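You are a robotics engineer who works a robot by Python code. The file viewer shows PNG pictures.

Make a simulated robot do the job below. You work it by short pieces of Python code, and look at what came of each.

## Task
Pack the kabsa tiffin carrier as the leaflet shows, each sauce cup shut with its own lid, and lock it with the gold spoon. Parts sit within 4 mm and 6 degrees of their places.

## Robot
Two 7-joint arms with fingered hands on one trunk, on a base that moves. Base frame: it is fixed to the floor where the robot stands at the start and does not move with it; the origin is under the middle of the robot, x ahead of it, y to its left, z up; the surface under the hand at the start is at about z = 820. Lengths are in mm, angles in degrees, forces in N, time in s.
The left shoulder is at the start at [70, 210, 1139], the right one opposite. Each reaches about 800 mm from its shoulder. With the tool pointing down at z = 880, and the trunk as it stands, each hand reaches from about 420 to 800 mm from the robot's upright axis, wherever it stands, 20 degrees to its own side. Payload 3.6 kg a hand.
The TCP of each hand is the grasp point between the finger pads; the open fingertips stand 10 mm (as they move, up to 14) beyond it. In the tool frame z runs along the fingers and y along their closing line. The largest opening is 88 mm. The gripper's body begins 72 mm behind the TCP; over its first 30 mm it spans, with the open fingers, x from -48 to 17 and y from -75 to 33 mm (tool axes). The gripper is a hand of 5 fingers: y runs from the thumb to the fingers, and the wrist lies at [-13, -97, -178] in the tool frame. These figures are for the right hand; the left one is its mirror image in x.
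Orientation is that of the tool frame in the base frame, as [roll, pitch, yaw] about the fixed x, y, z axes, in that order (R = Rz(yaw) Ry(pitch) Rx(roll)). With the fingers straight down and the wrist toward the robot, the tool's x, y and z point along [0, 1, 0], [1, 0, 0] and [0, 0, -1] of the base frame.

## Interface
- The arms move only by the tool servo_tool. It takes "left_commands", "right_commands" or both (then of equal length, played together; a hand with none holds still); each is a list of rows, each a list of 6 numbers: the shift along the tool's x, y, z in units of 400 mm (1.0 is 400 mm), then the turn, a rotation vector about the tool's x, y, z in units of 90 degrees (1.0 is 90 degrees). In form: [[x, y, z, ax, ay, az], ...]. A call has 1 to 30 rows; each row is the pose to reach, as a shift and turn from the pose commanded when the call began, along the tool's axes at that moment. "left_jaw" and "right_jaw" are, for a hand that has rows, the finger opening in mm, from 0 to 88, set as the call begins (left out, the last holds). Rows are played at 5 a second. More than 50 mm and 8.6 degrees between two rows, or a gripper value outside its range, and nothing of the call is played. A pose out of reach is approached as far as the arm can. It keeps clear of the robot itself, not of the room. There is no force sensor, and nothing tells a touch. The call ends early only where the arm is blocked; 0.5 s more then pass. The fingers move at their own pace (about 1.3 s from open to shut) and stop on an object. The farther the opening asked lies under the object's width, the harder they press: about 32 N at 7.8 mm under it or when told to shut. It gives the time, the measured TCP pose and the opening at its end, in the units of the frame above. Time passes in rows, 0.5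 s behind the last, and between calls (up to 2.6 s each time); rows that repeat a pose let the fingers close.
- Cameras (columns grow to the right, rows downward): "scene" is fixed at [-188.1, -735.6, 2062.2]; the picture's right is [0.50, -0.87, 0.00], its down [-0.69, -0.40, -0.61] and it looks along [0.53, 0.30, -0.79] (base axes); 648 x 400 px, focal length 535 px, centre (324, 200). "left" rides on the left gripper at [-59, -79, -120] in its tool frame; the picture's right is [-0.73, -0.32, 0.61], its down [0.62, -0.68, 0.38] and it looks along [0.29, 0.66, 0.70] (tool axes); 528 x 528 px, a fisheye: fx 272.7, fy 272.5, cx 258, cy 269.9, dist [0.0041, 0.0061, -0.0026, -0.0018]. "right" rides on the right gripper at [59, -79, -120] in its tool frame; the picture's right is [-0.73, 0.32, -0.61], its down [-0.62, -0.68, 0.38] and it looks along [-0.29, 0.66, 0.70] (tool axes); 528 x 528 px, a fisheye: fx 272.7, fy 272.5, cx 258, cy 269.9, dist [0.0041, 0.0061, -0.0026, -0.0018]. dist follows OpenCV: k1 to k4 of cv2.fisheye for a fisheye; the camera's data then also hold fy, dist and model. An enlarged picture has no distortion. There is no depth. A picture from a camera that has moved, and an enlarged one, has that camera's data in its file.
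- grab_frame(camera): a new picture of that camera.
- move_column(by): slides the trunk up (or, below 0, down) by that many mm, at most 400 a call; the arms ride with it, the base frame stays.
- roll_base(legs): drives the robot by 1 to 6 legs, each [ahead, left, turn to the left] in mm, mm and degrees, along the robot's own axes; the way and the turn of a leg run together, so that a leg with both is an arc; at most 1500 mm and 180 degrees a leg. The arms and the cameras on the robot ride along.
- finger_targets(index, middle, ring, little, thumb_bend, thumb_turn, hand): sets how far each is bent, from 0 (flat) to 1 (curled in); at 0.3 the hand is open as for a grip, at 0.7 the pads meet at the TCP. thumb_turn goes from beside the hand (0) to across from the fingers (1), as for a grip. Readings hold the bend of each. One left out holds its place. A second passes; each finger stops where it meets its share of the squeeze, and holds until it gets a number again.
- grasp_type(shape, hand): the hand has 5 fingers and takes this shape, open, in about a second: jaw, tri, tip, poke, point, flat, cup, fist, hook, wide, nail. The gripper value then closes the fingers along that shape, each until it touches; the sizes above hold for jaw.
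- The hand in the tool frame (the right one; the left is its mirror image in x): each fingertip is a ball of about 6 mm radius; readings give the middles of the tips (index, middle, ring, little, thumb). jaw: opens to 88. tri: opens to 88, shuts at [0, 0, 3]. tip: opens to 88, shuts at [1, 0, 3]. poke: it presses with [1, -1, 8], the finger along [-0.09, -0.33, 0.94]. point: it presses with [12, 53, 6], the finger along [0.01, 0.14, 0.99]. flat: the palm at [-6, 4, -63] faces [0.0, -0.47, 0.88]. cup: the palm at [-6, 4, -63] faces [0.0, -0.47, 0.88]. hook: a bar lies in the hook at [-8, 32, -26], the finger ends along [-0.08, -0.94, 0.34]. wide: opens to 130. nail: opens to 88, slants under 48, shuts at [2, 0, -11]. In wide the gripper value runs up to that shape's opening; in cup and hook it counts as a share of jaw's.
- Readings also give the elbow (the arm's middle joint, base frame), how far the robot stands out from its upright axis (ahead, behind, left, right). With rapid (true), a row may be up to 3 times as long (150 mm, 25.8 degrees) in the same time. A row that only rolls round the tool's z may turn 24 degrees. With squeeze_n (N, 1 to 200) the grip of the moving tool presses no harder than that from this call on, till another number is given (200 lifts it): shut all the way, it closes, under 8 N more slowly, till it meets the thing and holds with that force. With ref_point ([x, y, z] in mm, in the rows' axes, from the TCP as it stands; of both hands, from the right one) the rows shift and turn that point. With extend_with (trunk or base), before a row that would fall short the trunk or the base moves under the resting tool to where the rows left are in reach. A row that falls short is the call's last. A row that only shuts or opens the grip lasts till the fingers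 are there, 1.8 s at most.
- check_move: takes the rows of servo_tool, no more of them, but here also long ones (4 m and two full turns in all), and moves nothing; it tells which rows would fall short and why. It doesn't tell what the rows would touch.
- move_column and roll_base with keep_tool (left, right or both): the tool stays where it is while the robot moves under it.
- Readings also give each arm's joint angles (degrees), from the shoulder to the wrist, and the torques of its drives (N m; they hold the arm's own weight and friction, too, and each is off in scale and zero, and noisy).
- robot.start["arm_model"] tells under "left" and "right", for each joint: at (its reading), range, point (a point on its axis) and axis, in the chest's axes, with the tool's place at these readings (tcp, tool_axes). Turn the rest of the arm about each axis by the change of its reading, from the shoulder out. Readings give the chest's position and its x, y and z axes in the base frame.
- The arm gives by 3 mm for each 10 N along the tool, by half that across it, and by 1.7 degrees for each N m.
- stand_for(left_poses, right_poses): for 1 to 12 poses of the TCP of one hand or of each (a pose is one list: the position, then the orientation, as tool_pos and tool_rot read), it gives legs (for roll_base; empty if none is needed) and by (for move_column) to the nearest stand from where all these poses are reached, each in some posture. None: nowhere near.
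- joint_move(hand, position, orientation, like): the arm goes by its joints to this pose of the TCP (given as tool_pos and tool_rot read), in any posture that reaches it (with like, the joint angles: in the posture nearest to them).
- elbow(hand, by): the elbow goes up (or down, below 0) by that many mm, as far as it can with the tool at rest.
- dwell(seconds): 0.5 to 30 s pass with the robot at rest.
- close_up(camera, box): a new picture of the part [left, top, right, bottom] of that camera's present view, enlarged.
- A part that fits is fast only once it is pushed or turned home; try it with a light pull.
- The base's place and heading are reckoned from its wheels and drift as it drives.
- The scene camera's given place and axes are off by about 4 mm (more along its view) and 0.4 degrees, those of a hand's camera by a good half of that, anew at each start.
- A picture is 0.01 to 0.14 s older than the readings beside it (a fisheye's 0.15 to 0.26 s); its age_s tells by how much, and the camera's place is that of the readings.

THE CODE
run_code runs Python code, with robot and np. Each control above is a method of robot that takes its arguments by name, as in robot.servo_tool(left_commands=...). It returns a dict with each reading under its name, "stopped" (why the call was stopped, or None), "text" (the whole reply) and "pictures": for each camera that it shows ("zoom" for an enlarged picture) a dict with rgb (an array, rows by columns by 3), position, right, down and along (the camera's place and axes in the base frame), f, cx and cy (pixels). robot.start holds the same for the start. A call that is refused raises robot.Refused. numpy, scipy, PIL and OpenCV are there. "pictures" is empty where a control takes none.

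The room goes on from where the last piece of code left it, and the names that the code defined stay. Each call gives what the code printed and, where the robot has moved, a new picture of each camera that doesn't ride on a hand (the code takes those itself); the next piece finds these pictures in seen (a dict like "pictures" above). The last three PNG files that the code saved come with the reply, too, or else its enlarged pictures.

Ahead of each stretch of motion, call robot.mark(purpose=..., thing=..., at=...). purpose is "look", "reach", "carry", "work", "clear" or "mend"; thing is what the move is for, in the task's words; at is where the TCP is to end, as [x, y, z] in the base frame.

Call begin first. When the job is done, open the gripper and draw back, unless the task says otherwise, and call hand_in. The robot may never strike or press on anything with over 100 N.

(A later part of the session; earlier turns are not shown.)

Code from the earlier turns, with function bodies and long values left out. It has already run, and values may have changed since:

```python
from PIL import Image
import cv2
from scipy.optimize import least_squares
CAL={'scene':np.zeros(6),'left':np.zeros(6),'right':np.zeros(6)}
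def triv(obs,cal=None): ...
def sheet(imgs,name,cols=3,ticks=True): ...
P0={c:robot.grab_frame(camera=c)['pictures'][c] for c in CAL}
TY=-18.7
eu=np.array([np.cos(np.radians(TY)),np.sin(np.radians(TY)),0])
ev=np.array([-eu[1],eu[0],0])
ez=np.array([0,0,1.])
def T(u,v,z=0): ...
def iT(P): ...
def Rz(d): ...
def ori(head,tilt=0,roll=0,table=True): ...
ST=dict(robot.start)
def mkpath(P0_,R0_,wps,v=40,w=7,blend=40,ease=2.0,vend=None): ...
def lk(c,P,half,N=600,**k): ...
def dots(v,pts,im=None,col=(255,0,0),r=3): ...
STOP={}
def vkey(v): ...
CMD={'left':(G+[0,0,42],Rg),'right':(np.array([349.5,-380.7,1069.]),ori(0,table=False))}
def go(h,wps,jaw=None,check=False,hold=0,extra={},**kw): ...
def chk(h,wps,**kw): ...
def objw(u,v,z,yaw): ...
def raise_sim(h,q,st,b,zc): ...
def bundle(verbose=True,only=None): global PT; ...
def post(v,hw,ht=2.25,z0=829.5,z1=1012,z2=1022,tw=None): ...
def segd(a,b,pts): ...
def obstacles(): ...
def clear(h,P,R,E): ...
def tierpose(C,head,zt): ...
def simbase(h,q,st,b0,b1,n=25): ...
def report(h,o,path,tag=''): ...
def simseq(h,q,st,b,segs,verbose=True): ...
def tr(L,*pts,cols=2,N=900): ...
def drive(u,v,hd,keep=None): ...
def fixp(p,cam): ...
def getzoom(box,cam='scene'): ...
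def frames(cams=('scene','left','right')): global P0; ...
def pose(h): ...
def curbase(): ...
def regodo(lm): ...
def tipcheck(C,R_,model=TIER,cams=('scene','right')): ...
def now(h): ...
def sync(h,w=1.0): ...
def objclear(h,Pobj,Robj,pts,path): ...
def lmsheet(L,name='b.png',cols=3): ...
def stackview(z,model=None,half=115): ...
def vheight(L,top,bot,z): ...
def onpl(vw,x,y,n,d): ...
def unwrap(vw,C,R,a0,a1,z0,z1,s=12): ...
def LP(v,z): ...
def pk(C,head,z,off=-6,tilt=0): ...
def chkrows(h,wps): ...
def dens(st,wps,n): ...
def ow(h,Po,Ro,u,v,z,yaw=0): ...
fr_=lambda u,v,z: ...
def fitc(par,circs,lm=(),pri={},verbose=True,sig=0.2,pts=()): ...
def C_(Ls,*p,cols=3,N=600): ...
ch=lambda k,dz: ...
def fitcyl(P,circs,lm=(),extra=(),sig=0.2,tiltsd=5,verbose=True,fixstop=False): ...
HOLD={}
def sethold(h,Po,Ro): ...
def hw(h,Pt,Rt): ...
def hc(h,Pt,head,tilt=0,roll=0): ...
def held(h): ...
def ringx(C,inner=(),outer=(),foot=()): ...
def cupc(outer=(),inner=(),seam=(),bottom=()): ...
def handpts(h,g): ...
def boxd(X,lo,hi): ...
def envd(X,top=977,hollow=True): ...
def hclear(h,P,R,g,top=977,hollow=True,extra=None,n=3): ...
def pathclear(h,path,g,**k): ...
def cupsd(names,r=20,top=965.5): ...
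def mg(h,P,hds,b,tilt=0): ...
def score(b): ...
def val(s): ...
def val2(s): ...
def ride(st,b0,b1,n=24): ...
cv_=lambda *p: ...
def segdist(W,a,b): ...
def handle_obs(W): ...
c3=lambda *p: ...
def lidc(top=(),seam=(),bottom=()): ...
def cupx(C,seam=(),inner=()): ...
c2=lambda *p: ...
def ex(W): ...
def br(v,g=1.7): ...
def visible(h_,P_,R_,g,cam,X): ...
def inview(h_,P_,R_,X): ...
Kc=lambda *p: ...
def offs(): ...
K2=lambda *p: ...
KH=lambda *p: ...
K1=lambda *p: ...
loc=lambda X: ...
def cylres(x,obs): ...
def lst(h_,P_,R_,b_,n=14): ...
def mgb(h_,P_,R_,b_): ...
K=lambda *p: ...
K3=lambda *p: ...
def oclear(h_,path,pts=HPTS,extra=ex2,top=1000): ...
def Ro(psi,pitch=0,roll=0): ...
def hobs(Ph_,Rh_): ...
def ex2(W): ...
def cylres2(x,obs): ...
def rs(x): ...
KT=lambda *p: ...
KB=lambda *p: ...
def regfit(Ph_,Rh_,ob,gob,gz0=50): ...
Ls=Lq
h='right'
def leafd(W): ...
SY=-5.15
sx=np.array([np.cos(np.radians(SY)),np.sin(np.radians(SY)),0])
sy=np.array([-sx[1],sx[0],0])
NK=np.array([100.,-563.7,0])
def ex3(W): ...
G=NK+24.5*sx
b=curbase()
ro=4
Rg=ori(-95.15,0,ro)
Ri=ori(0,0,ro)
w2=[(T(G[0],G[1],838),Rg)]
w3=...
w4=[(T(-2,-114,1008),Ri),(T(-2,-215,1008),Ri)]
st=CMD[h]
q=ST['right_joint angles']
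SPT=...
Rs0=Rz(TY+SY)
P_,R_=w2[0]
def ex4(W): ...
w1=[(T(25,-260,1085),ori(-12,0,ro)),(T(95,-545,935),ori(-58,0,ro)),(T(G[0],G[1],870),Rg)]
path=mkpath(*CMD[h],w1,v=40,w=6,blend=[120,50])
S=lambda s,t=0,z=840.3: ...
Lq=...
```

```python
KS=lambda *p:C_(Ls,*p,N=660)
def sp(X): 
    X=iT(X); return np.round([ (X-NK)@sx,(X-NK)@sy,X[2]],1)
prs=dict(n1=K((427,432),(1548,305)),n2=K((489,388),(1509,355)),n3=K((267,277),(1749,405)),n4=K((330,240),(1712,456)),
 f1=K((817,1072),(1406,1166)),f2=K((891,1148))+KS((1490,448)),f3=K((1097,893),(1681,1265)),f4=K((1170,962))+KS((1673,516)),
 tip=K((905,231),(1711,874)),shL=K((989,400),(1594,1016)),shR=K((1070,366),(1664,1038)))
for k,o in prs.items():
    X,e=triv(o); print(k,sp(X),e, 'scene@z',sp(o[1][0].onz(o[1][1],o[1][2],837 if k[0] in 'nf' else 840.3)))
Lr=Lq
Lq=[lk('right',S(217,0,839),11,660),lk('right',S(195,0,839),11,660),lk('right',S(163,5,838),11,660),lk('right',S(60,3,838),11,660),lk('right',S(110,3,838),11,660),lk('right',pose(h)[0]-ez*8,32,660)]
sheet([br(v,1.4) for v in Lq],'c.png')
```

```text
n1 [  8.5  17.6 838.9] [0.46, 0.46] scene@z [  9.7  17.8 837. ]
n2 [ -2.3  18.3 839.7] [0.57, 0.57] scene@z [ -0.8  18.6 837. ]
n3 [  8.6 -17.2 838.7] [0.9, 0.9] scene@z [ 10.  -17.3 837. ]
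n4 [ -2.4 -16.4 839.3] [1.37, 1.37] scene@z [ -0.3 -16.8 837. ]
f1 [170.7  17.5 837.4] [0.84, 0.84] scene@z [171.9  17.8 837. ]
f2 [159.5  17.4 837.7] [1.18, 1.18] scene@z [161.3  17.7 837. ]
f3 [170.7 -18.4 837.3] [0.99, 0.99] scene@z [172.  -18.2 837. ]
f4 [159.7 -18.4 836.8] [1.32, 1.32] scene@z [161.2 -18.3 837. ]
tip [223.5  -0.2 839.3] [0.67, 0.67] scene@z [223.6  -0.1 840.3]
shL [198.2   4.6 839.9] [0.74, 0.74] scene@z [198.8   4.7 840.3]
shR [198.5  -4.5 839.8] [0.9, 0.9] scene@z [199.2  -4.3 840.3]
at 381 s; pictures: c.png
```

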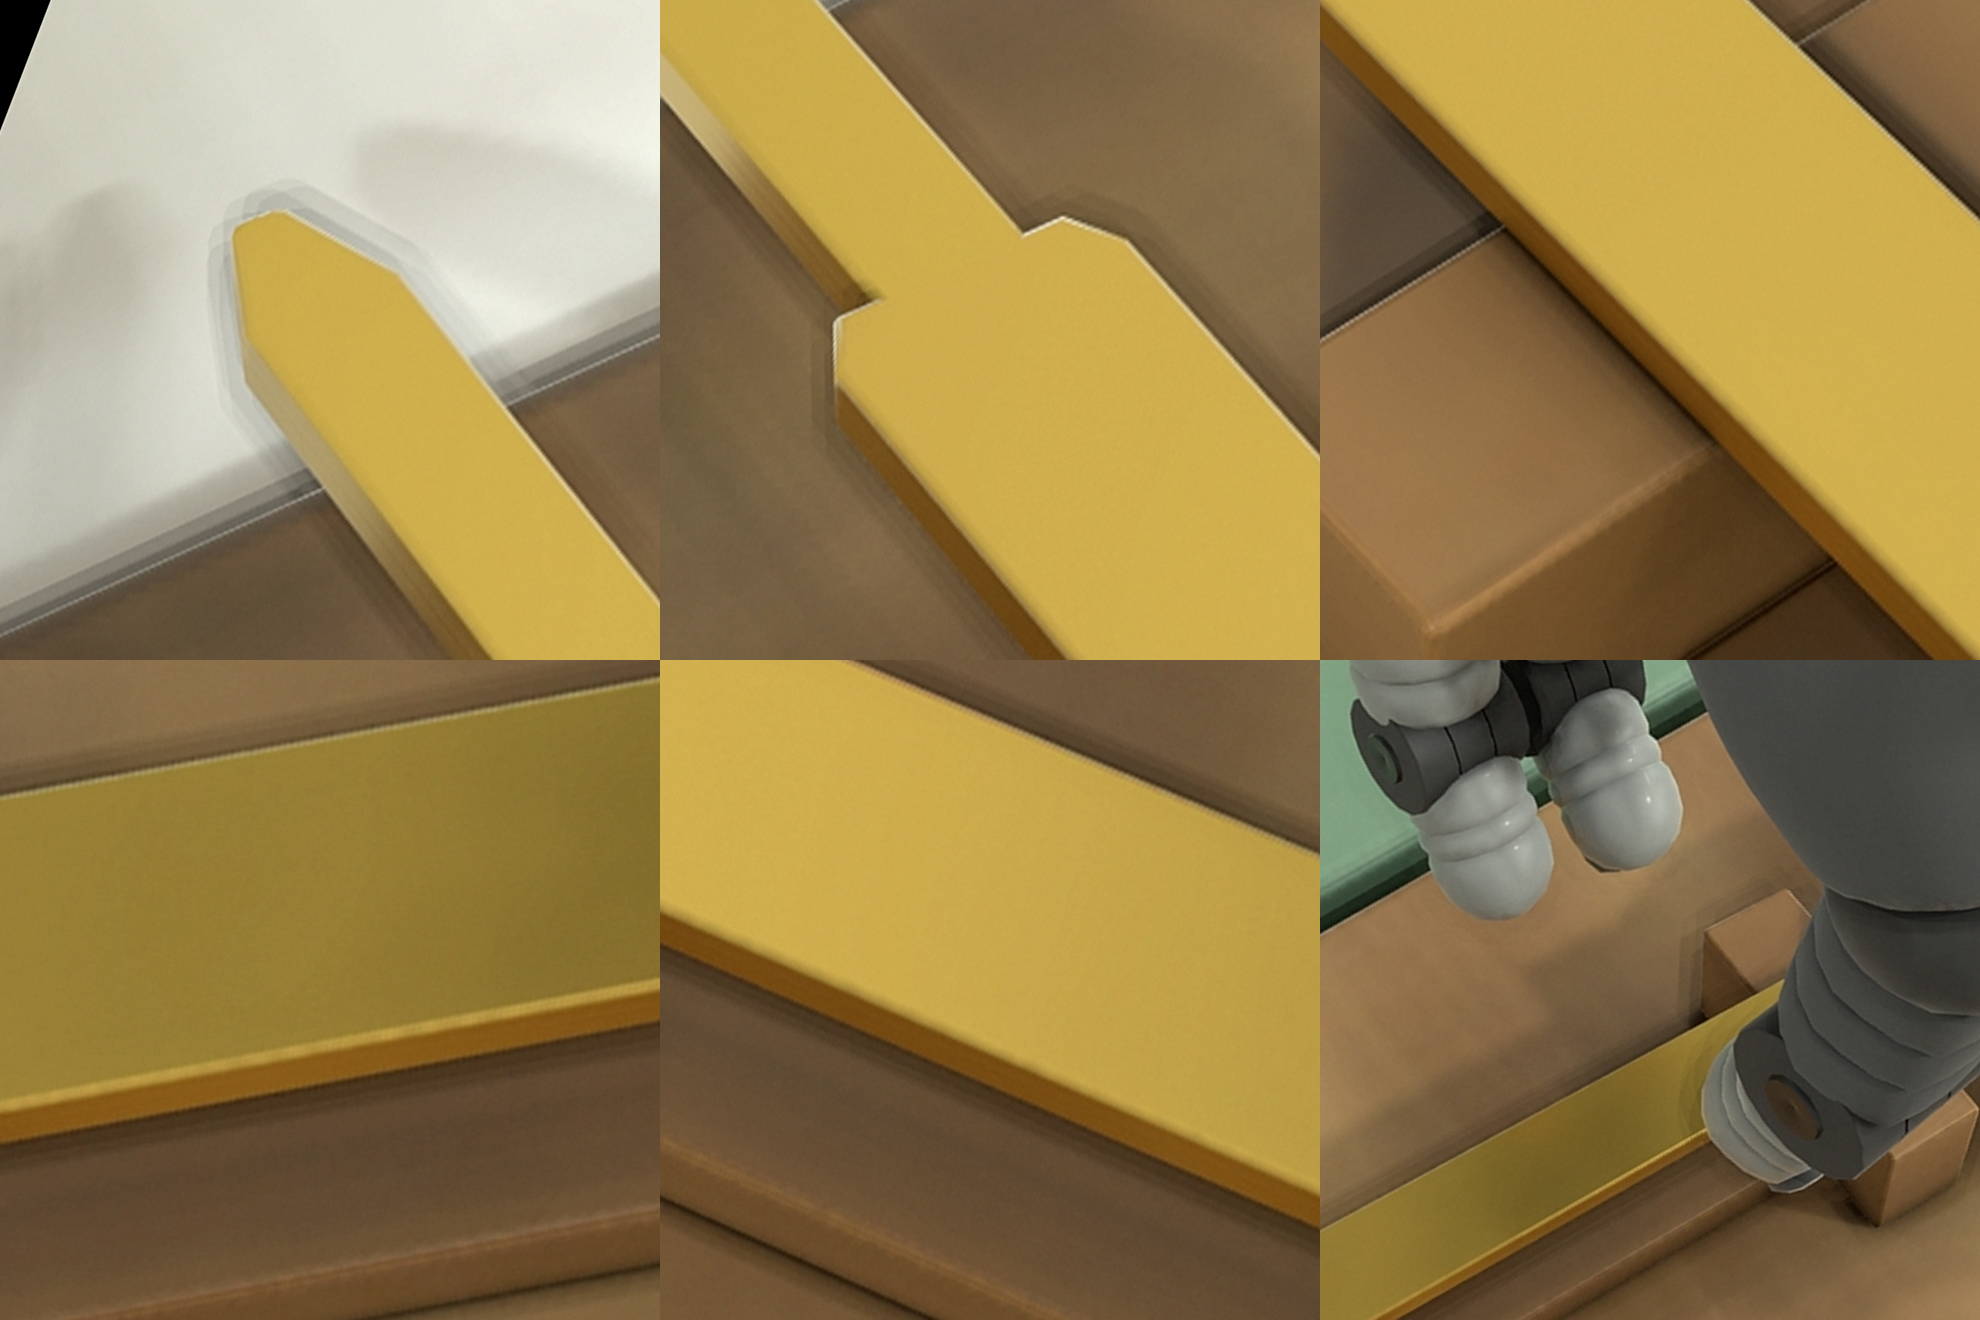

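```python
ZT,ZR=840.0,837.5
SL={}
for k,o in prs.items(): SL[k]=o[1][0].onz(o[1][1],o[1][2],ZR if k[0] in 'nf' else ZT)
print({k:sp(v).tolist() for k,v in SL.items()})
def fitcam(lm,prior=(3,3,3,.15,.15,.15),sig=0.25):
    key=vkey(lm[0][1][0])
    def res(x):
        STOP[key]=x; out=[]
        for X,(v,u,w) in lm: out+=list((v.proj(X).ravel()-[u,w])*np.linalg.norm(X-v.pos0)/v.f/sig)
        return np.r_[out,x/np.array(prior)]
    s=least_squares(res,np.zeros(6)); res(s.x); v=lm[0][1][0]
    sd=np.sqrt(np.diag(np.linalg.inv(s.jac.T@s.jac)))
    print('stop',s.x.round(2),'world shift',(Rz(-TY)@v.R0@s.x[:3]).round(2),'sd',sd.round(2),'\n res',(s.fun[:-6]*sig).round(1).tolist()); return s.x
lm=[(SL[k],o[0]) for k,o in prs.items()]
fitcam(lm)
# thickness
v=Lq[3]; X=v.onz(330,1052-660,ZT); Y=onpl(v,335,1082-660,Rz(TY)@sy,(Rz(TY)@sy)@X); X2=v.onz(290,745-660,ZT); print('edge',sp(X),sp(Y),sp(X2))
v=Lq[4]; X=v.onz(1000-660,1050-660,ZT); Y=onpl(v,990-660,1082-660,Rz(TY)@sy,(Rz(TY)@sy)@X); print('edge',sp(X),sp(Y))
for nm,p in dict(tipL=(234,231),tipR=(283,210),tapL=(247,346),tapR=(400,273),bL=(882,299),bR=(1022,235),sL=(835,321),sR=(1063,217),cL=(840,383),cR=(1128,240)).items():
    v,a,c=K(p)[0]; print(nm,sp(v.onz(a,c,ZT)))
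# fingertip balls
Pn,Rn=now(h); v=Lq[5]; ft=np.array(ST['right_fingertips'])
for nm,i,p in(('idx',0,(1495-1320,862-660)),('mid',1,(1625-1320,813-660)),('thumb',4,(1762-1320,1125-660))):
    o,d=v.ray(*p); o0=v.pos0+v.R0@CAL['right'][:3]
    for lab,ax in(('y',1),('x',0)):
        oo=Rn.T@(o0-Pn); dd=Rn.T@d; t=(ft[i][ax]-oo[ax])/dd[ax]; print(nm,lab,(oo+t*dd).round(1),ft[i])
print(CAL['right'],v.f)
im=br(v,1.4)
for dz,col in((0,(255,0,0)),(3,(0,255,255))):
    for i in(0,1,4):
        X=Pn+Rn@(ft[i]+[0,0,dz])+v.R0@STOP[vkey(v)][:3]; im=dots(v,[X],im,col,r=6*v.f/np.linalg.norm(X-v.pos0))
Image.fromarray(im).save('a.png')
```

```text
{'n1': [9.5, 17.7, 837.5], 'n2': [-1.0, 18.4, 837.5], 'n3': [9.8, -17.5, 837.5], 'n4': [-0.6, -16.9, 837.5], 'f1': [171.6, 17.6, 837.5], 'f2': [161.0, 17.6, 837.5], 'f3': [171.7, -18.4, 837.5], 'f4': [160.9, -18.4, 837.5], 'tip': [223.8, -0.0, 840.0], 'shL': [199.0, 4.8, 840.0], 'shR': [199.4, -4.2, 840.0]}
stop [-2.3 -1.4 -0.4  0.   0.1  0. ] world shift [ 2.7 -0.2 -0.3] sd [0.4 0.5 0.3 0.1 0.1 0.1] 
 res [0.8, -0.2, 0.3, 0.5, 0.1, -0.2, -1.0, 0.3, 0.1, 0.3, -0.3, -0.2, 0.2, -0.1, 0.2, -0.8, 0.2, 0.2, -0.0, 0.4, -0.1, 0.1]
edge [ 63.2   6.1 840. ] [ 63.    6.1 837.6] [ 62.2  -5.4 840. ]
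edge [110.7   5.7 840. ] [111.1   5.7 837.4]
tipL [224.1   0.9 840. ]
tipR [224.2  -1.  840. ]
tapL [218.9   3.1 840. ]
tapR [219.6  -3.  840. ]
bL [199.6   2.7 840. ]
bR [199.6  -2.9 840. ]
sL [199.5   4.5 840. ]
sR [199.6  -4.5 840. ]
cL [197.1   5.8 840. ]
cR [197.5  -5.8 840. ]
now [ 124.5 -566.4  865.5] now-cmd [ 0.1 -0.5  1.5] [-0.25, -0.48, -0.05]
idx y [ 7.3 18.3  1.6] [ 7.3 18.3  2.1]
idx x [ 7.3 18.4  1.6] [ 7.3 18.3  2.1]
mid y [-7.6 18.1  2.2] [-7.7 18.1  3.6]
mid x [-7.7 18.3  2.4] [-7.7 18.1  3.6]
thumb y [  0.9 -18.4   4.5] [ -0.1 -18.4   1.6]
thumb x [ -0.1 -17.4   6.6] [ -0.1 -18.4   1.6]
[ 0.3 -2.9  2.2 -0.1 -0.1 -0. ] 1655.0422420171622
at 381 s; pictures: a.png
```

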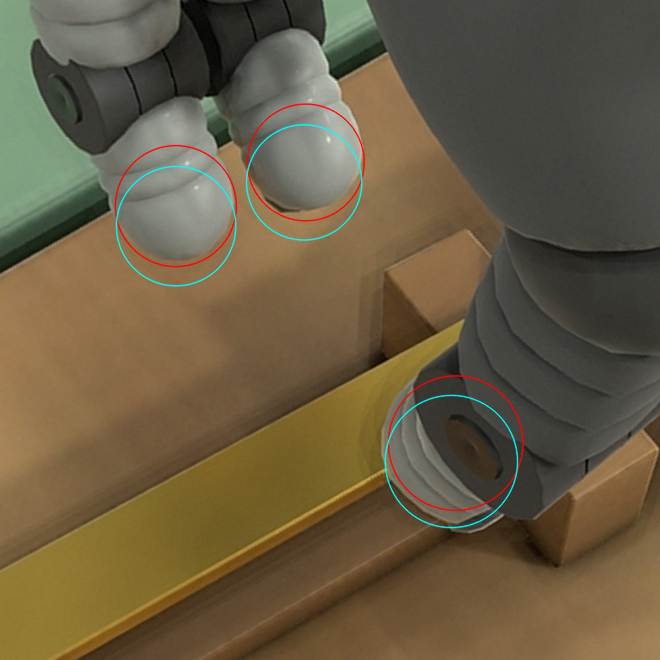

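```python
z=robot.close_up(camera='right',box=[0,85,60,175])['pictures']['zoom']
Image.fromarray(z['rgb']).save('a.png'); print(z['rgb'].shape,z['f'])
for ro_ in (4,2,0,-2):
    Rg_=ori(-95.15,0,ro_); Pg=S(24,0,841.5)
    print(ro_,[inview(h,Pg,Rg_,S(s,0,840)) for s in (199.5,224)], mgb(h,Pg,Rg_,b),[mgb(h,T(-1.7,v,1009),ori(0,0,ro_),b) for v in(-330,-250,-200,-113)])
for i in range(3): print(robot.grab_frame(camera='right').get('right_fingertips'))
```

```text
(528, 528, 3) 311.0
4 [[27.0, 146.0], [10.0, 130.0]] 19 [11, 11, 13, 15]
2 [[27.0, 139.0], [9.0, 121.0]] 18 [10, 11, 12, 14]
0 [[28.0, 131.0], [9.0, 113.0]] 17 [10, 10, 11, 14]
-2 [[28.0, 123.0], [10.0, 104.0]] 16 [8, 9, 10, 14]
None
None
None
at 381 s; pictures: a.png
```

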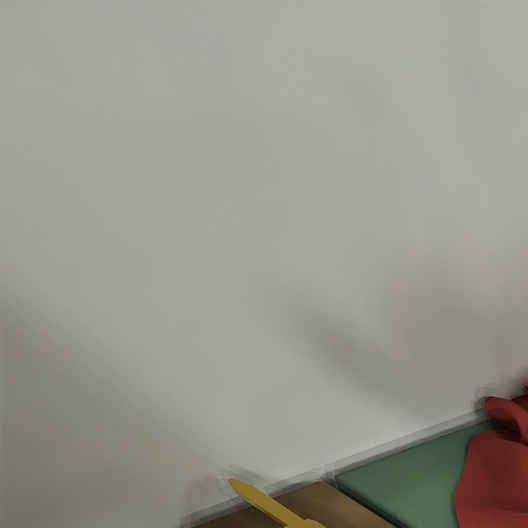

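```python
Rg=ori(-95.25,0,-1.4)
tg=S(24.5,0.45,841.35)
print(hclear(h,tg,Rg,24,top=1003,hollow=False,extra=ex3,n=7))
cm=tg-(2.8*eu-0.7*ev+0.8*ez)
robot.mark(purpose='reach',thing='gold spoon',at=tg.round().tolist())
go(h,[(cm+ez*10,Rg),(cm,Rg)],v=7,w=2.5,blend=4,ease=1.5,hold=1)
print(ST['right_fingertips'])
frames(['scene','right']); Pn,Rn=now(h)
Lq=[lk('right',S(22,0,841),30,660),lk('right',S(210),24,660),lk('scene',S(15,0,843),36,660),lk('right',S(165),30,660),lk('right',S(80),40,660),lk('scene',S(190),50,660)]
sheet([br(v,1.4) for v in Lq],'c.png')
```

```text
[(1.7, 'rest', 'mid'), (5.8, 'shaft', 'mid'), (9.5, 'table', 'idx'), (11.4, 'bowl', 'mid'), (24.2, 'leaf', 'cam'), (77.6, 'leafb', 'thumb'), (120.1, 'wall', 'cam')]
right T [ 122.2 -567.2  843.2] rot [179.9, 1.3, -23.8] gap 25.4 q [58.8, 42.6, -113.2, 42.4, 76.7, -69.0, 139.7] t 382.0 stopped None
  meas-cmd [ 0.5 -2.4  2.6] [-0.11, -0.09, 0.1]
[[7.3, 18.3, 2.1], [-7.7, 18.1, 3.6], [-21.1, -6.4, -47.4], [-29.7, -7.0, -52.2], [-0.1, -18.4, 1.6]]
now [ 123.3 -566.8  843.3] now-cmd [ 1.7 -2.   2.7] [0.01, -0.08, 0.14]
at 382 s; pictures: scene, c.png
```

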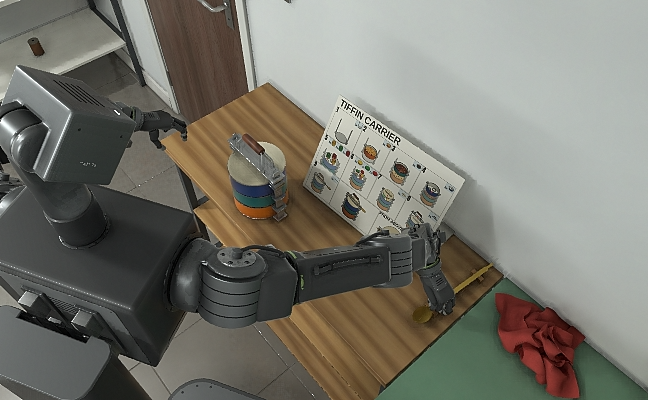

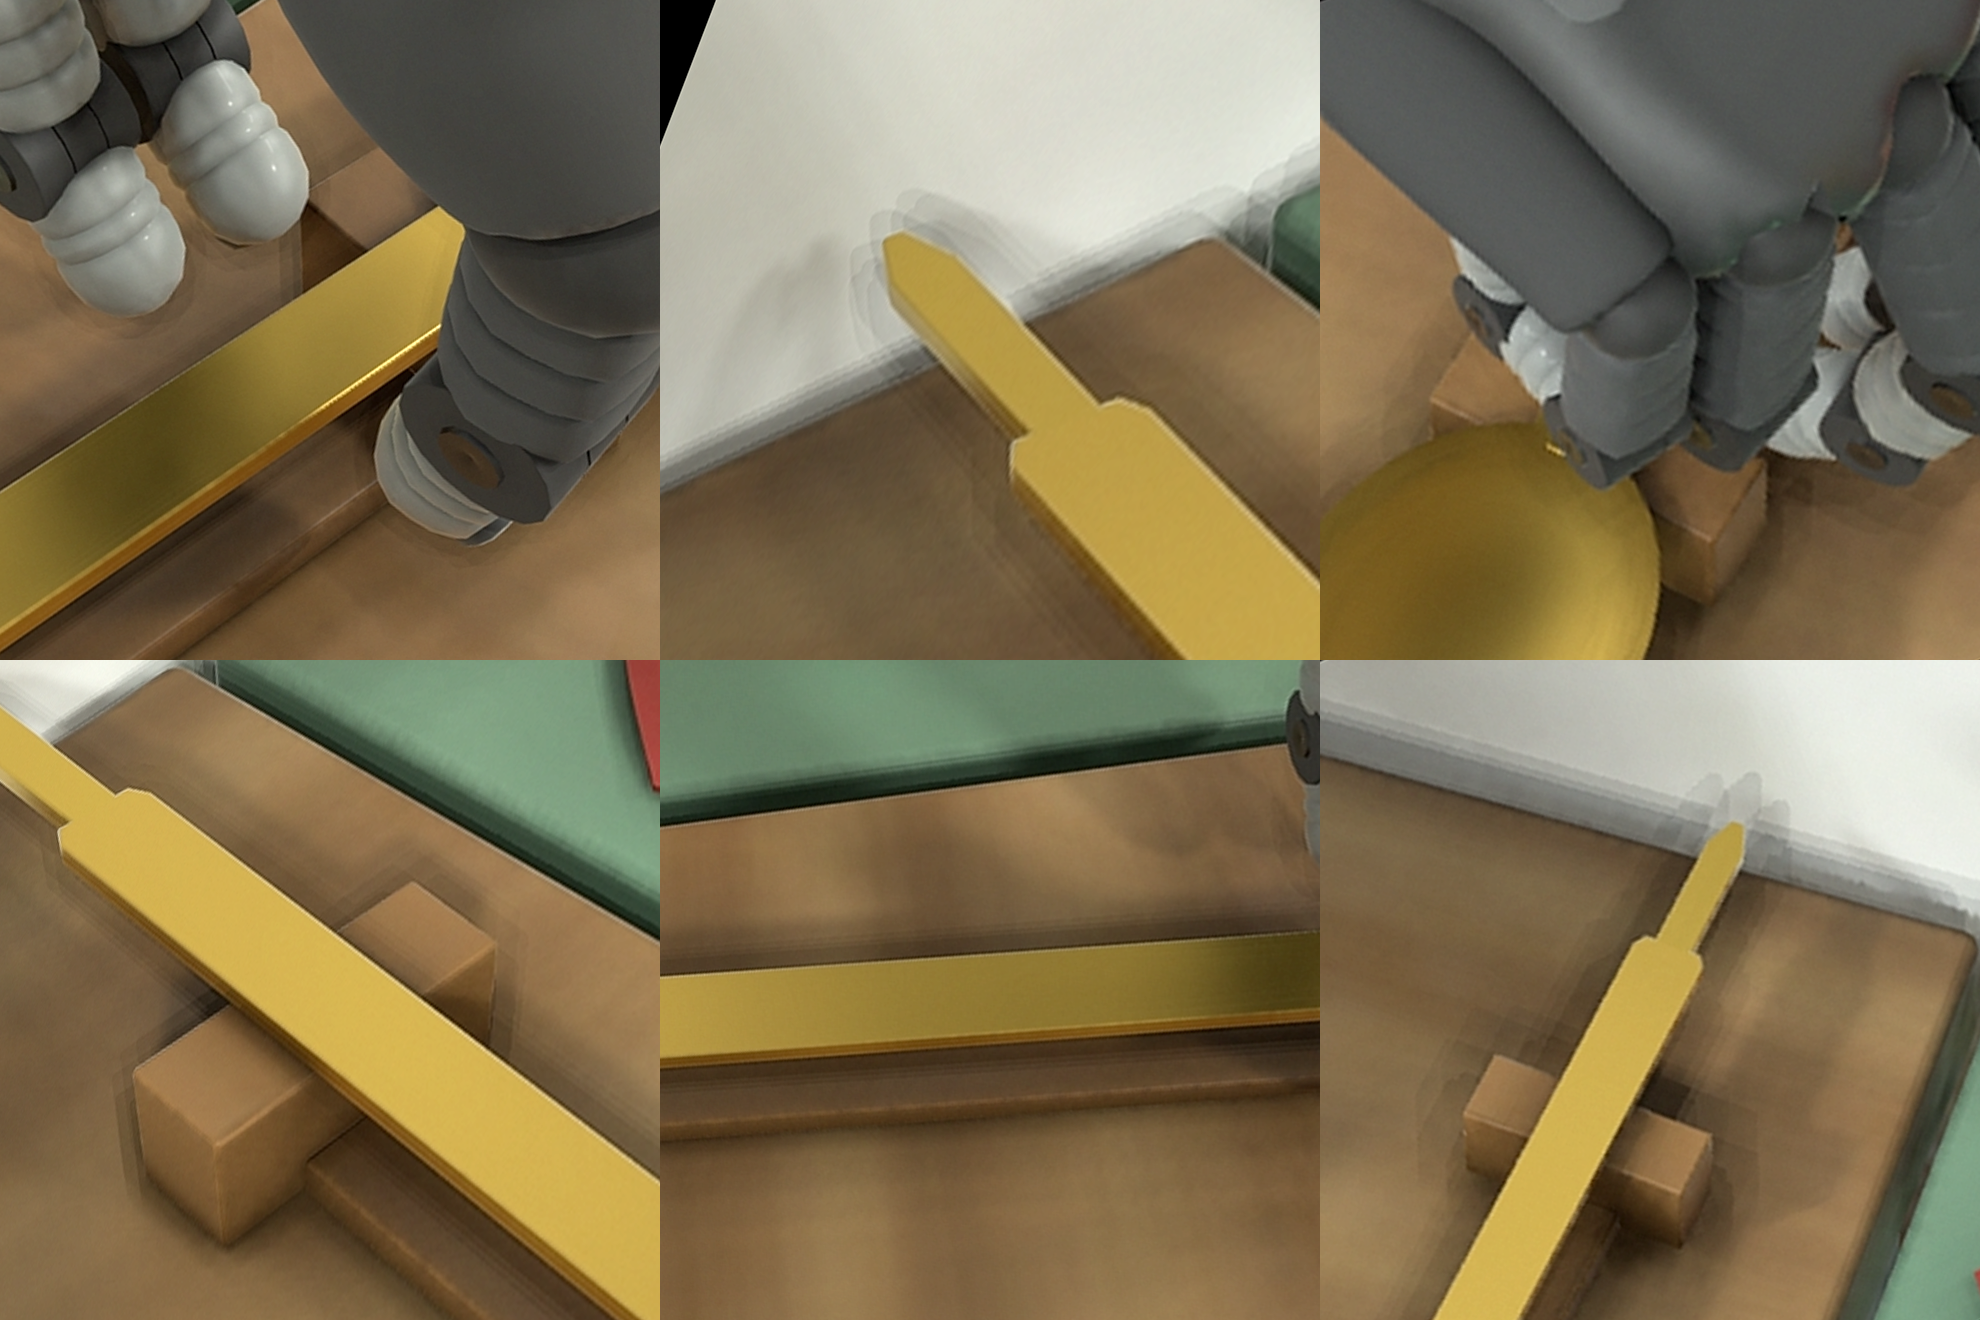

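```python
ob2=dict(f1=(133,1072),f2=(217,1147),f3=(413,881),f4=(496,944),tip=(892,235),shL=(1012,440),shR=(1116,397))
lm=[(SL[k],K(p)[0]) for k,p in ob2.items()]
SR={k:o[0][0].onz(o[0][1],o[0][2],ZR if k[0] in 'nf' else ZT) for k,o in prs.items()}
print({k:sp(v).tolist() for k,v in SR.items()})
for name,SS in(('scene',SL),('right',SR)):
    x=fitcam([(SS[k],K(p)[0]) for k,p in ob2.items()],prior=(3,3,3,.08,.08,.08))
    v=Lq[0]; sh=v.R0@x[:3]
    print(name,'TCP',sp(Pn+sh),[sp(Pn+sh+Rn@np.array(f)).tolist() for f in np.array(ST['right_fingertips'])[[0,1,4]]])
    print(' edges',[sp(v.onz(a,c,ZT)).tolist() for a,c in((0,489),(440,209),(0,629),(440,323))],'rest',[sp(v.onz(a,c,ZR)).tolist() for a,c in((306,201),(364,251))])
    v=Lq[4]; print(' edges',[sp(v.onz(a,c,ZT)).tolist() for a,c in((5,316),(655,270),(5,399),(655,351))])
```

```text
{'n1': [10.2, 17.4, 837.5], 'n2': [-1.1, 17.8, 837.5], 'n3': [10.0, -17.3, 837.5], 'n4': [-1.6, -16.5, 837.5], 'f1': [172.0, 17.5, 837.5], 'f2': [160.6, 17.5, 837.5], 'f3': [171.7, -18.1, 837.5], 'f4': [160.2, -17.6, 837.5], 'tip': [224.2, 0.0, 840.0], 'shL': [199.5, 4.5, 840.0], 'shR': [199.5, -4.4, 840.0]}
stop [ 0.2 -0.3 -0.   0.   0.  -0. ] world shift [ 0.1 -0.3  0.2] sd [0.5 0.3 0.5 0.1 0.1 0.1] 
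 res [0.0, 0.2, -0.5, -0.3, 0.4, -0.1, 0.1, -0.6, 0.1, 0.1, -0.2, 0.5, -0.1, 0.2]
scene TCP [ 23.6  -1.3 843.5] [[30.8, -19.5, 841.2], [15.8, -19.4, 840.1], [23.4, 17.2, 841.9]]
 edges [[54.1, -6.2, 840.0], [3.2, -5.7, 840.0], [61.7, 5.1, 840.0], [13.1, 4.8, 840.0]] rest [[11.0, -16.9, 837.5], [11.0, -8.1, 837.5]]
 edges [[119.5, -5.9, 840.0], [38.5, -6.2, 840.0], [118.8, 5.7, 840.0], [41.2, 5.5, 840.0]]
stop [ 0.4 -0.1 -0.2 -0.   0.   0. ] world shift [-0.1 -0.1  0.4] sd [0.5 0.3 0.5 0.1 0.1 0.1] 
 res [-0.1, -0.1, -0.1, -0.2, 0.2, -0.0, 0.0, 0.1, -0.0, -0.0, -0.1, 0.1, 0.1, 0.1]
right TCP [ 23.3  -1.1 843.7] [[30.6, -19.4, 841.4], [15.6, -19.2, 840.3], [23.2, 17.3, 842.1]]
 edges [[53.9, -6.1, 840.0], [3.0, -5.5, 840.0], [61.5, 5.2, 840.0], [12.8, 5.0, 840.0]] rest [[10.7, -16.7, 837.5], [10.8, -7.9, 837.5]]
 edges [[119.4, -5.8, 840.0], [38.3, -6.0, 840.0], [118.7, 5.8, 840.0], [41.0, 5.6, 840.0]]
at 382 s; pictures: none, as the robot has not moved
```

```python
Sx=Rz(TY)@sx; Sy=Rz(TY)@sy
P_,R_=CMD[h]; cm=P_+1.8*Sx+0.7*Sy-2.1*ez
go(h,[(cm,R_)],jaw=17,v=2,ease=1,hold=2)
print(ST['right_fingertips'])
frames(['right']); Pn,Rn=now(h)
Lq=[lk('right',S(22,0,841),30,660),lk('right',S(210),24,660),lk('right',S(165),30,660)]
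sheet([br(v,1.4) for v in Lq],'c.png')
```

```text
right T [ 124.  -565.5  840.9] rot [-180.0, 1.3, -23.8] gap 16.1 q [58.2, 41.6, -112.9, 40.6, 76.9, -68.7, 139.0] t 383.4 stopped None
  meas-cmd [ 0.5 -1.3  2.4] [-0.01, -0.1, 0.09]
[[6.8, 14.3, 3.1], [-7.1, 13.7, 4.1], [-21.2, -6.3, -45.9], [-30.6, -6.9, -50.6], [0.4, -15.0, 2.0]]
now [ 123.4 -565.9  840. ] now-cmd [-0.1 -1.7  1.6] [-0.05, -0.17, 0.11]
at 383 s; pictures: scene, c.png
```

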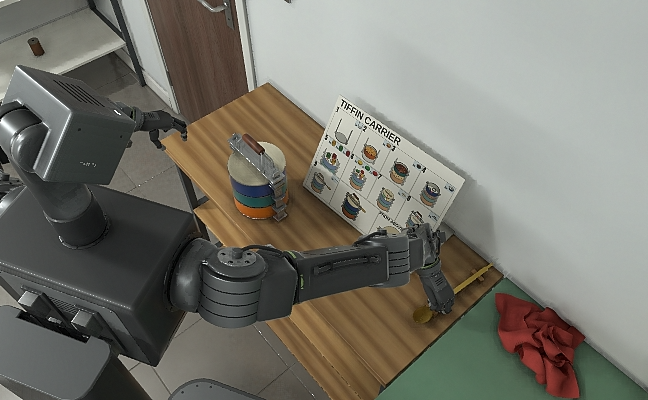

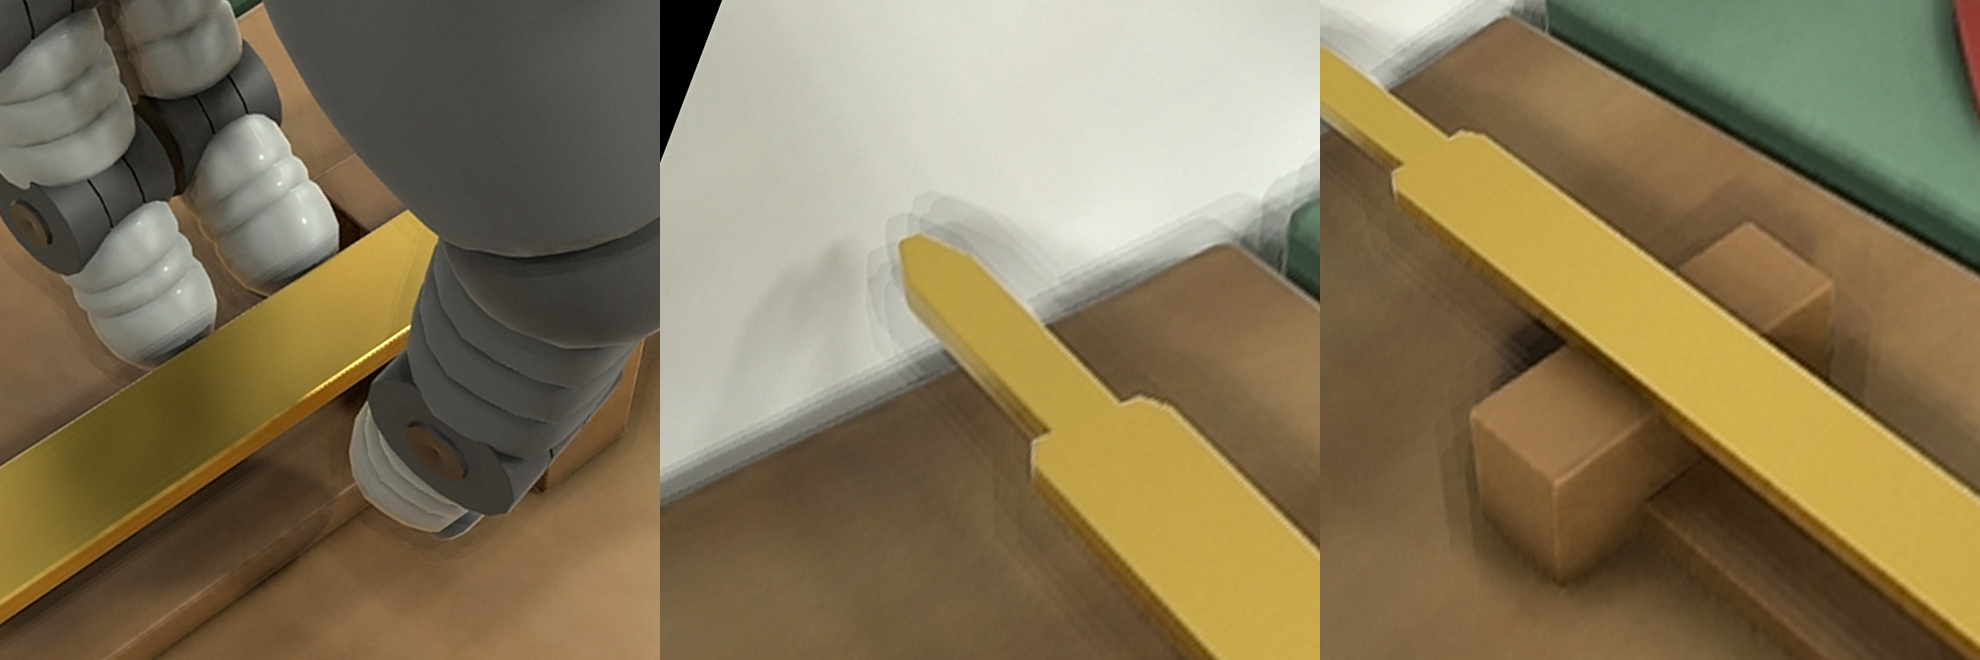

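```python
ob2=dict(f1=(1471,408),f2=(1556,484),f3=(1750,222),f4=(1833,283),tip=(908,238),shL=(1031,440),shR=(1137,397))
x=fitcam([(SR[k],K(p)[0]) for k,p in ob2.items()],prior=(3,3,3,.08,.08,.08))
v=Lq[0]; sh=v.R0@x[:3]; ft=np.array(ST['right_fingertips'])[[0,1,4]]
print('TCP',sp(Pn+sh),[sp(Pn+sh+Rn@f).tolist() for f in ft])
print(' edges',[sp(v.onz(a,c,ZT)).tolist() for a,c in((0,464),(411,210),(0,598),(408,326))],'rest',[sp(v.onz(a,c,ZR)).tolist() for a,c in((337,204),(366,230))])
im=br(v,1.4)
for f in ft:
    X=Pn+sh+Rn@f; im=dots(v,[X],im,(255,0,0),r=6*v.f/np.linalg.norm(X-v.pos0))
Image.fromarray(im).save('a.png')
for nm,p,t in(('idx',(153,310),-14.5),('mid',(279,235),-14)):
    print(nm,sp(onpl(v,*p,Sy,Sy@S(0,t))))
```

```text
stop [-1.2 -0.1 -0.8 -0.   0.   0. ] world shift [ 1.2  0.8 -0.1] sd [0.5 0.3 0.5 0.1 0.1 0.1] 
 res [-0.2, 0.2, -0.2, -0.1, -0.0, -0.1, -0.0, 0.1, 0.1, -0.1, 0.1, 0.0, 0.2, -0.0]
TCP [ 24.7   0.7 839.9] [[31.4, -13.6, 836.7], [17.5, -13.0, 836.0], [25.0, 15.7, 837.9]]
 edges [[54.0, -6.5, 840.0], [6.8, -6.2, 840.0], [61.3, 4.7, 840.0], [16.9, 4.6, 840.0]] rest [[10.1, -13.3, 837.5], [10.3, -8.8, 837.5]]
idx [ 32.1 -14.5 836.8]
mid [ 17.1 -14.  837.2]
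at 383 s; pictures: a.png
```

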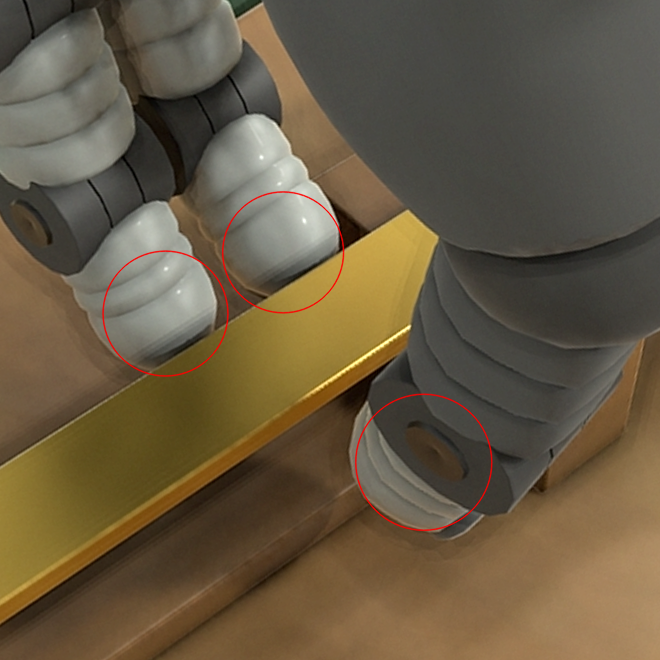

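```python
from scipy.ndimage import map_coordinates,gaussian_filter
def goldness(img):
    f=img.astype(float); return (f[...,0]+0*f[...,1]-f[...,2])/(f[...,0]+f[...,2]+10)
def edgepts(v,Xs,side,dirv,rng=1.6):
    "find the gold silhouette near model points Xs along the image of dirv"
    g=gaussian_filter(goldness(v.img),1.0); out=[]
    for X in Xs:
        a=v.proj(X-dirv*rng).ravel(); c=v.proj(X+dirv*rng).ravel(); t=np.linspace(0,1,81); uv=a+np.outer(t,c-a)
        if uv.min()<3 or uv.max()>v.img.shape[0]-4: continue
        p=map_coordinates(g,[uv[:,1],uv[:,0]],order=1); d=np.gradient(p)*(-side); i=d.argmax()
        if 2<i<78: out.append((uv[i],d[i]))
    return out
Le=[lk('right',S(s,0,839),22,660) for s in (35,75,115)]
E=[]; ims=[]
for v,s0 in zip(Le,(35,75,115)):
    im=br(v,1.4)
    for side,z,ss in((-1,839.9,np.arange(s0-16,s0+17,4)),(1,837.6,np.arange(max(s0-16,36),s0+17,4))):
        ss=[s for s in ss if side==1 or s>40]
        for uv,st_ in edgepts(v,[S(s,side*5.75,z) for s in ss],side,Sy,rng=2.2):
            E.append((v,uv,side,z)); cv2.circle(im,tuple(int(round(a)) for a in uv),3,(255,0,0),1)
    ims.append(im)
sheet(ims,'c.png')
for v,uv,side,z in E: print(side,sp(v.onz(*uv,z)).tolist(),end=' ')
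```

```text
-1 [43.0, -6.3, 839.9] -1 [47.0, -6.2, 839.9] -1 [51.0, -6.2, 839.9] 1 [36.0, 5.3, 837.6] 1 [40.0, 5.4, 837.6] 1 [44.0, 5.3, 837.6] 1 [48.0, 5.4, 837.6] -1 [59.0, -6.2, 839.9] -1 [63.0, -6.1, 839.9] -1 [67.0, -6.1, 839.9] -1 [71.0, -6.1, 839.9] -1 [75.0, -6.1, 839.9] -1 [79.0, -6.1, 839.9] -1 [83.0, -6.1, 839.9] -1 [87.0, -6.1, 839.9] -1 [91.0, -6.0, 839.9] 1 [59.0, 5.4, 837.6] 1 [63.0, 5.4, 837.6] 1 [67.0, 5.5, 837.6] 1 [71.0, 5.5, 837.6] 1 [75.0, 5.5, 837.6] 1 [79.0, 5.5, 837.6] 1 [83.0, 5.5, 837.6] 1 [87.0, 5.5, 837.6] 1 [91.0, 5.5, 837.6] -1 [99.0, -6.0, 839.9] -1 [103.0, -6.0, 839.9] -1 [107.0, -6.0, 839.9] -1 [111.0, -6.0, 839.9] -1 [115.0, -5.9, 839.9] -1 [119.0, -5.9, 839.9] -1 [123.0, -5.9, 839.9] -1 [127.0, -5.9, 839.9] -1 [131.0, -5.8, 839.9] 1 [99.0, 5.6, 837.6] 1 [103.0, 5.6, 837.6] 1 [107.0, 5.6, 837.6] 1 [111.0, 5.7, 837.6] 1 [115.0, 5.2, 837.6] 1 [119.0, 5.2, 837.6] 1 [123.0, 5.7, 837.6] 1 [127.0, 5.3, 837.6] 1 [131.0, 5.7, 837.6]
at 383 s; pictures: c.png
```

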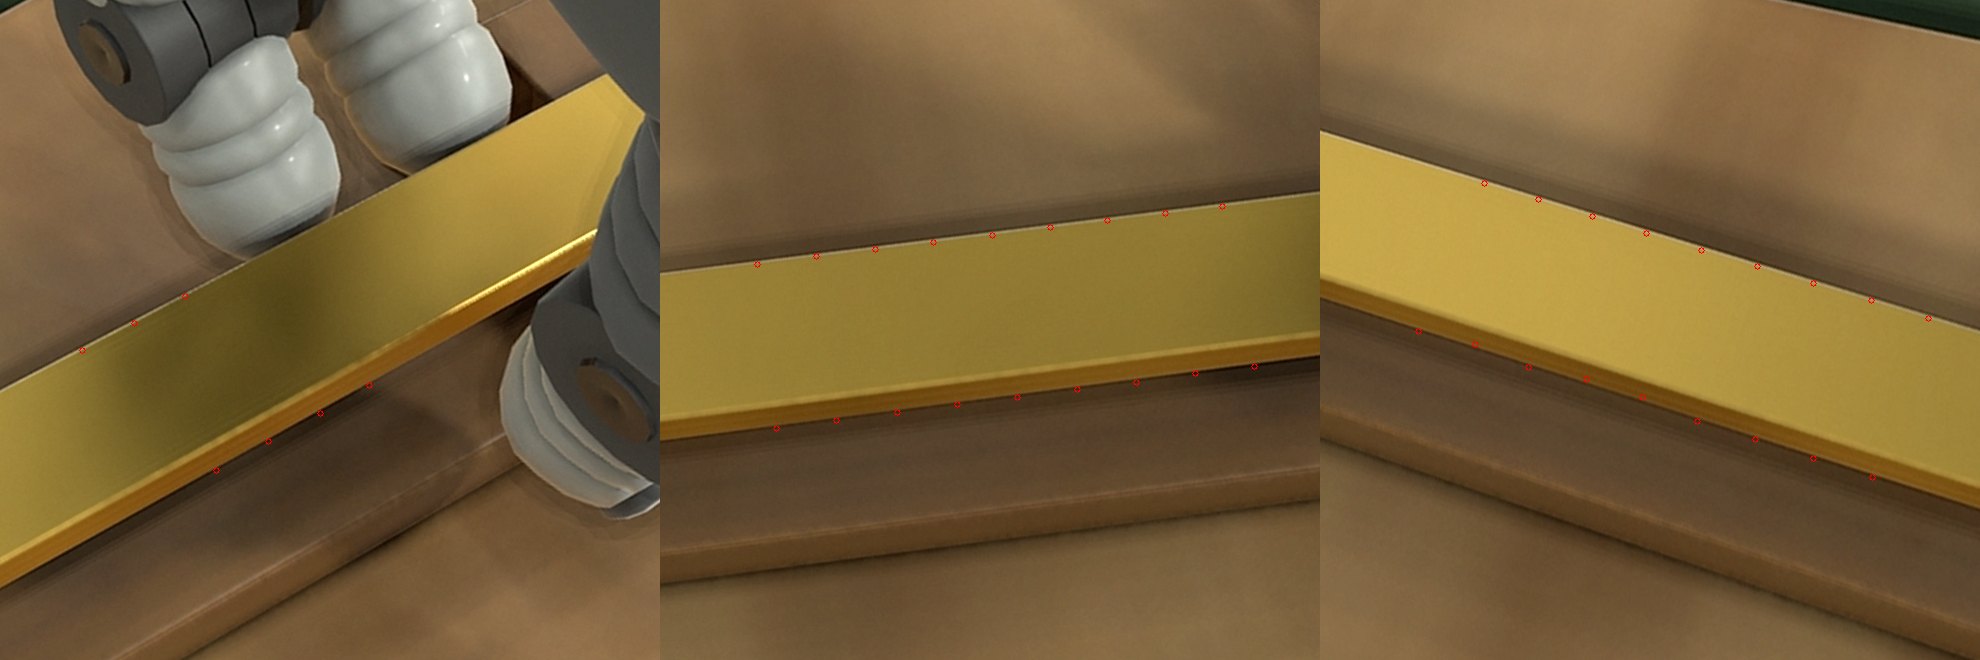

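```python
P_,R_=CMD[h]; cm=P_-1.1*Sy+1.3*ez
go(h,[(cm,R_)],v=2,ease=1,hold=0)
print(ST['right_fingertips'])
frames(['right']); Pn,Rn=now(h)
Lq=[lk('right',S(22,0,841),30,660),lk('right',S(210),24,660),lk('right',S(165),30,660)]
sheet([br(v,1.4) for v in Lq],'c.png')
```

```text
right T [ 123.7 -564.7  840.4] rot [-180.0, 1.3, -23.8] gap 16.1 q [58.1, 41.5, -112.8, 40.2, 77.0, -68.7, 138.7] t 384.0 stopped None
  meas-cmd [0.3 0.6 0.6] [-0.01, -0.1, 0.09]
[[6.8, 14.3, 3.1], [-7.1, 13.7, 4.1], [-21.2, -6.3, -45.9], [-30.6, -6.9, -50.6], [0.4, -15.0, 2.0]]
now [ 125.5 -565.3  839.3] now-cmd [ 2.1  0.  -0.4] [-0.01, -0.2, 0.1]
at 384 s; pictures: scene, c.png
```

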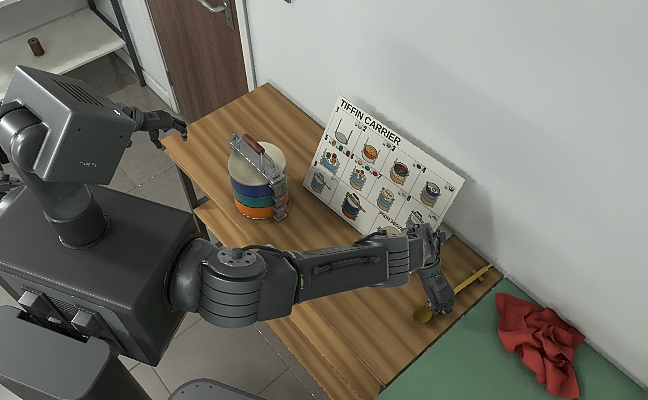

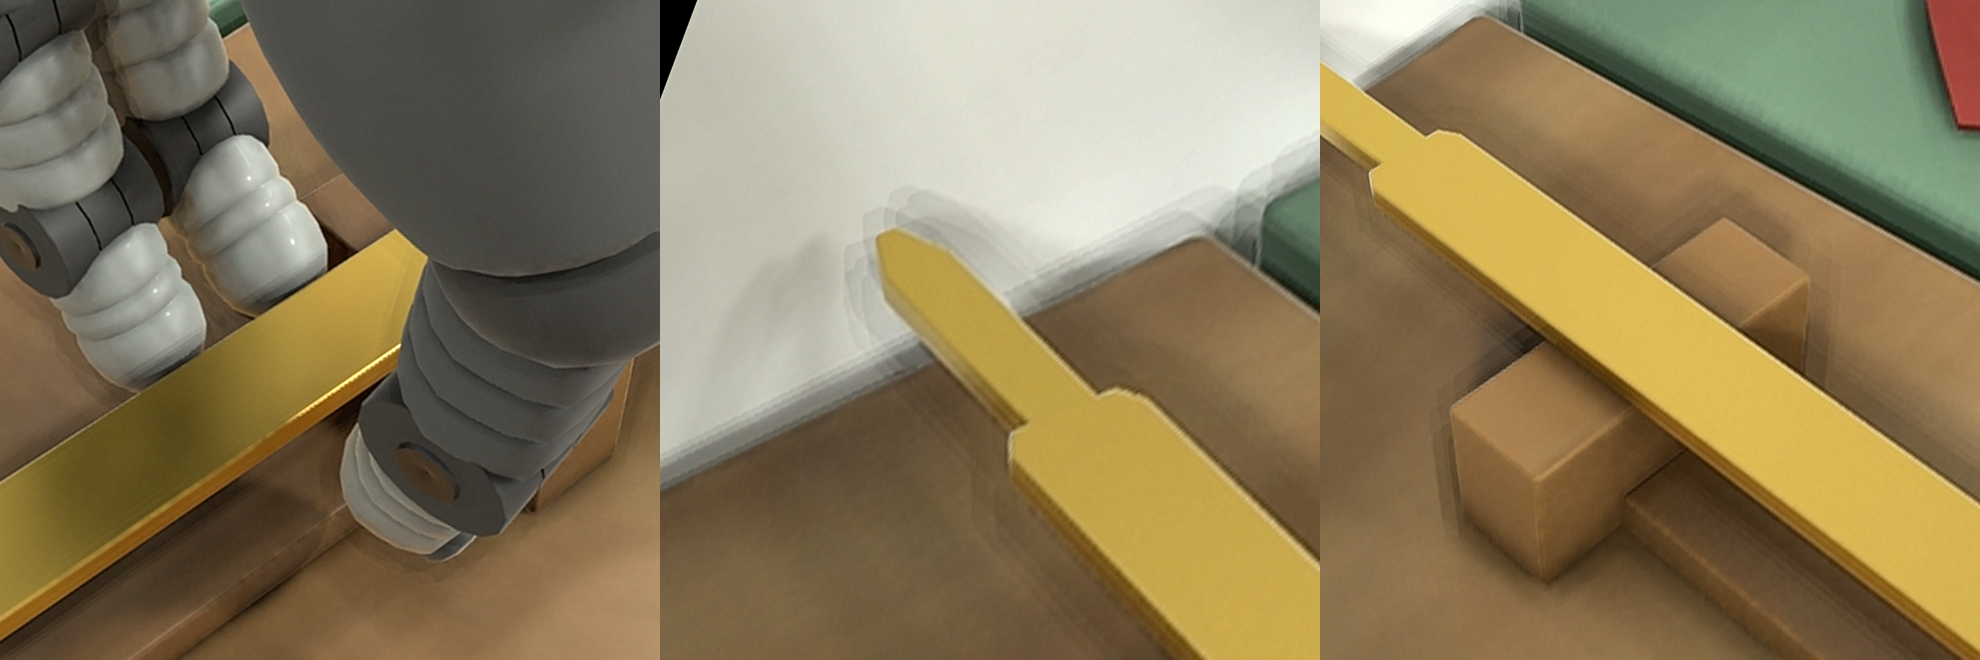

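```python
P_,R_=CMD[h]; cm=P_-1.9*Sy+2.5*ez
go(h,[(cm,R_)],v=2,ease=1,hold=0)
frames(['right']); Pn,Rn=now(h)
Lq=[lk('right',S(22,0,841),30,660),lk('right',S(210),24,660),lk('right',S(165),30,660)]
sheet([br(v,1.4) for v in Lq],'c.png')
```

```text
right T [ 123.3 -567.3  843.7] rot [-180.0, 1.3, -23.8] gap 16.1 q [58.8, 42.6, -113.0, 42.1, 76.5, -69.0, 139.4] t 384.9 stopped None
  meas-cmd [ 0.1 -0.1  1.5] [-0.01, -0.1, 0.09]
now [ 124.1 -566.7  844.5] now-cmd [0.9 0.5 2.3] [-0.08, -0.23, 0.07]
at 385 s; pictures: scene, c.png
```

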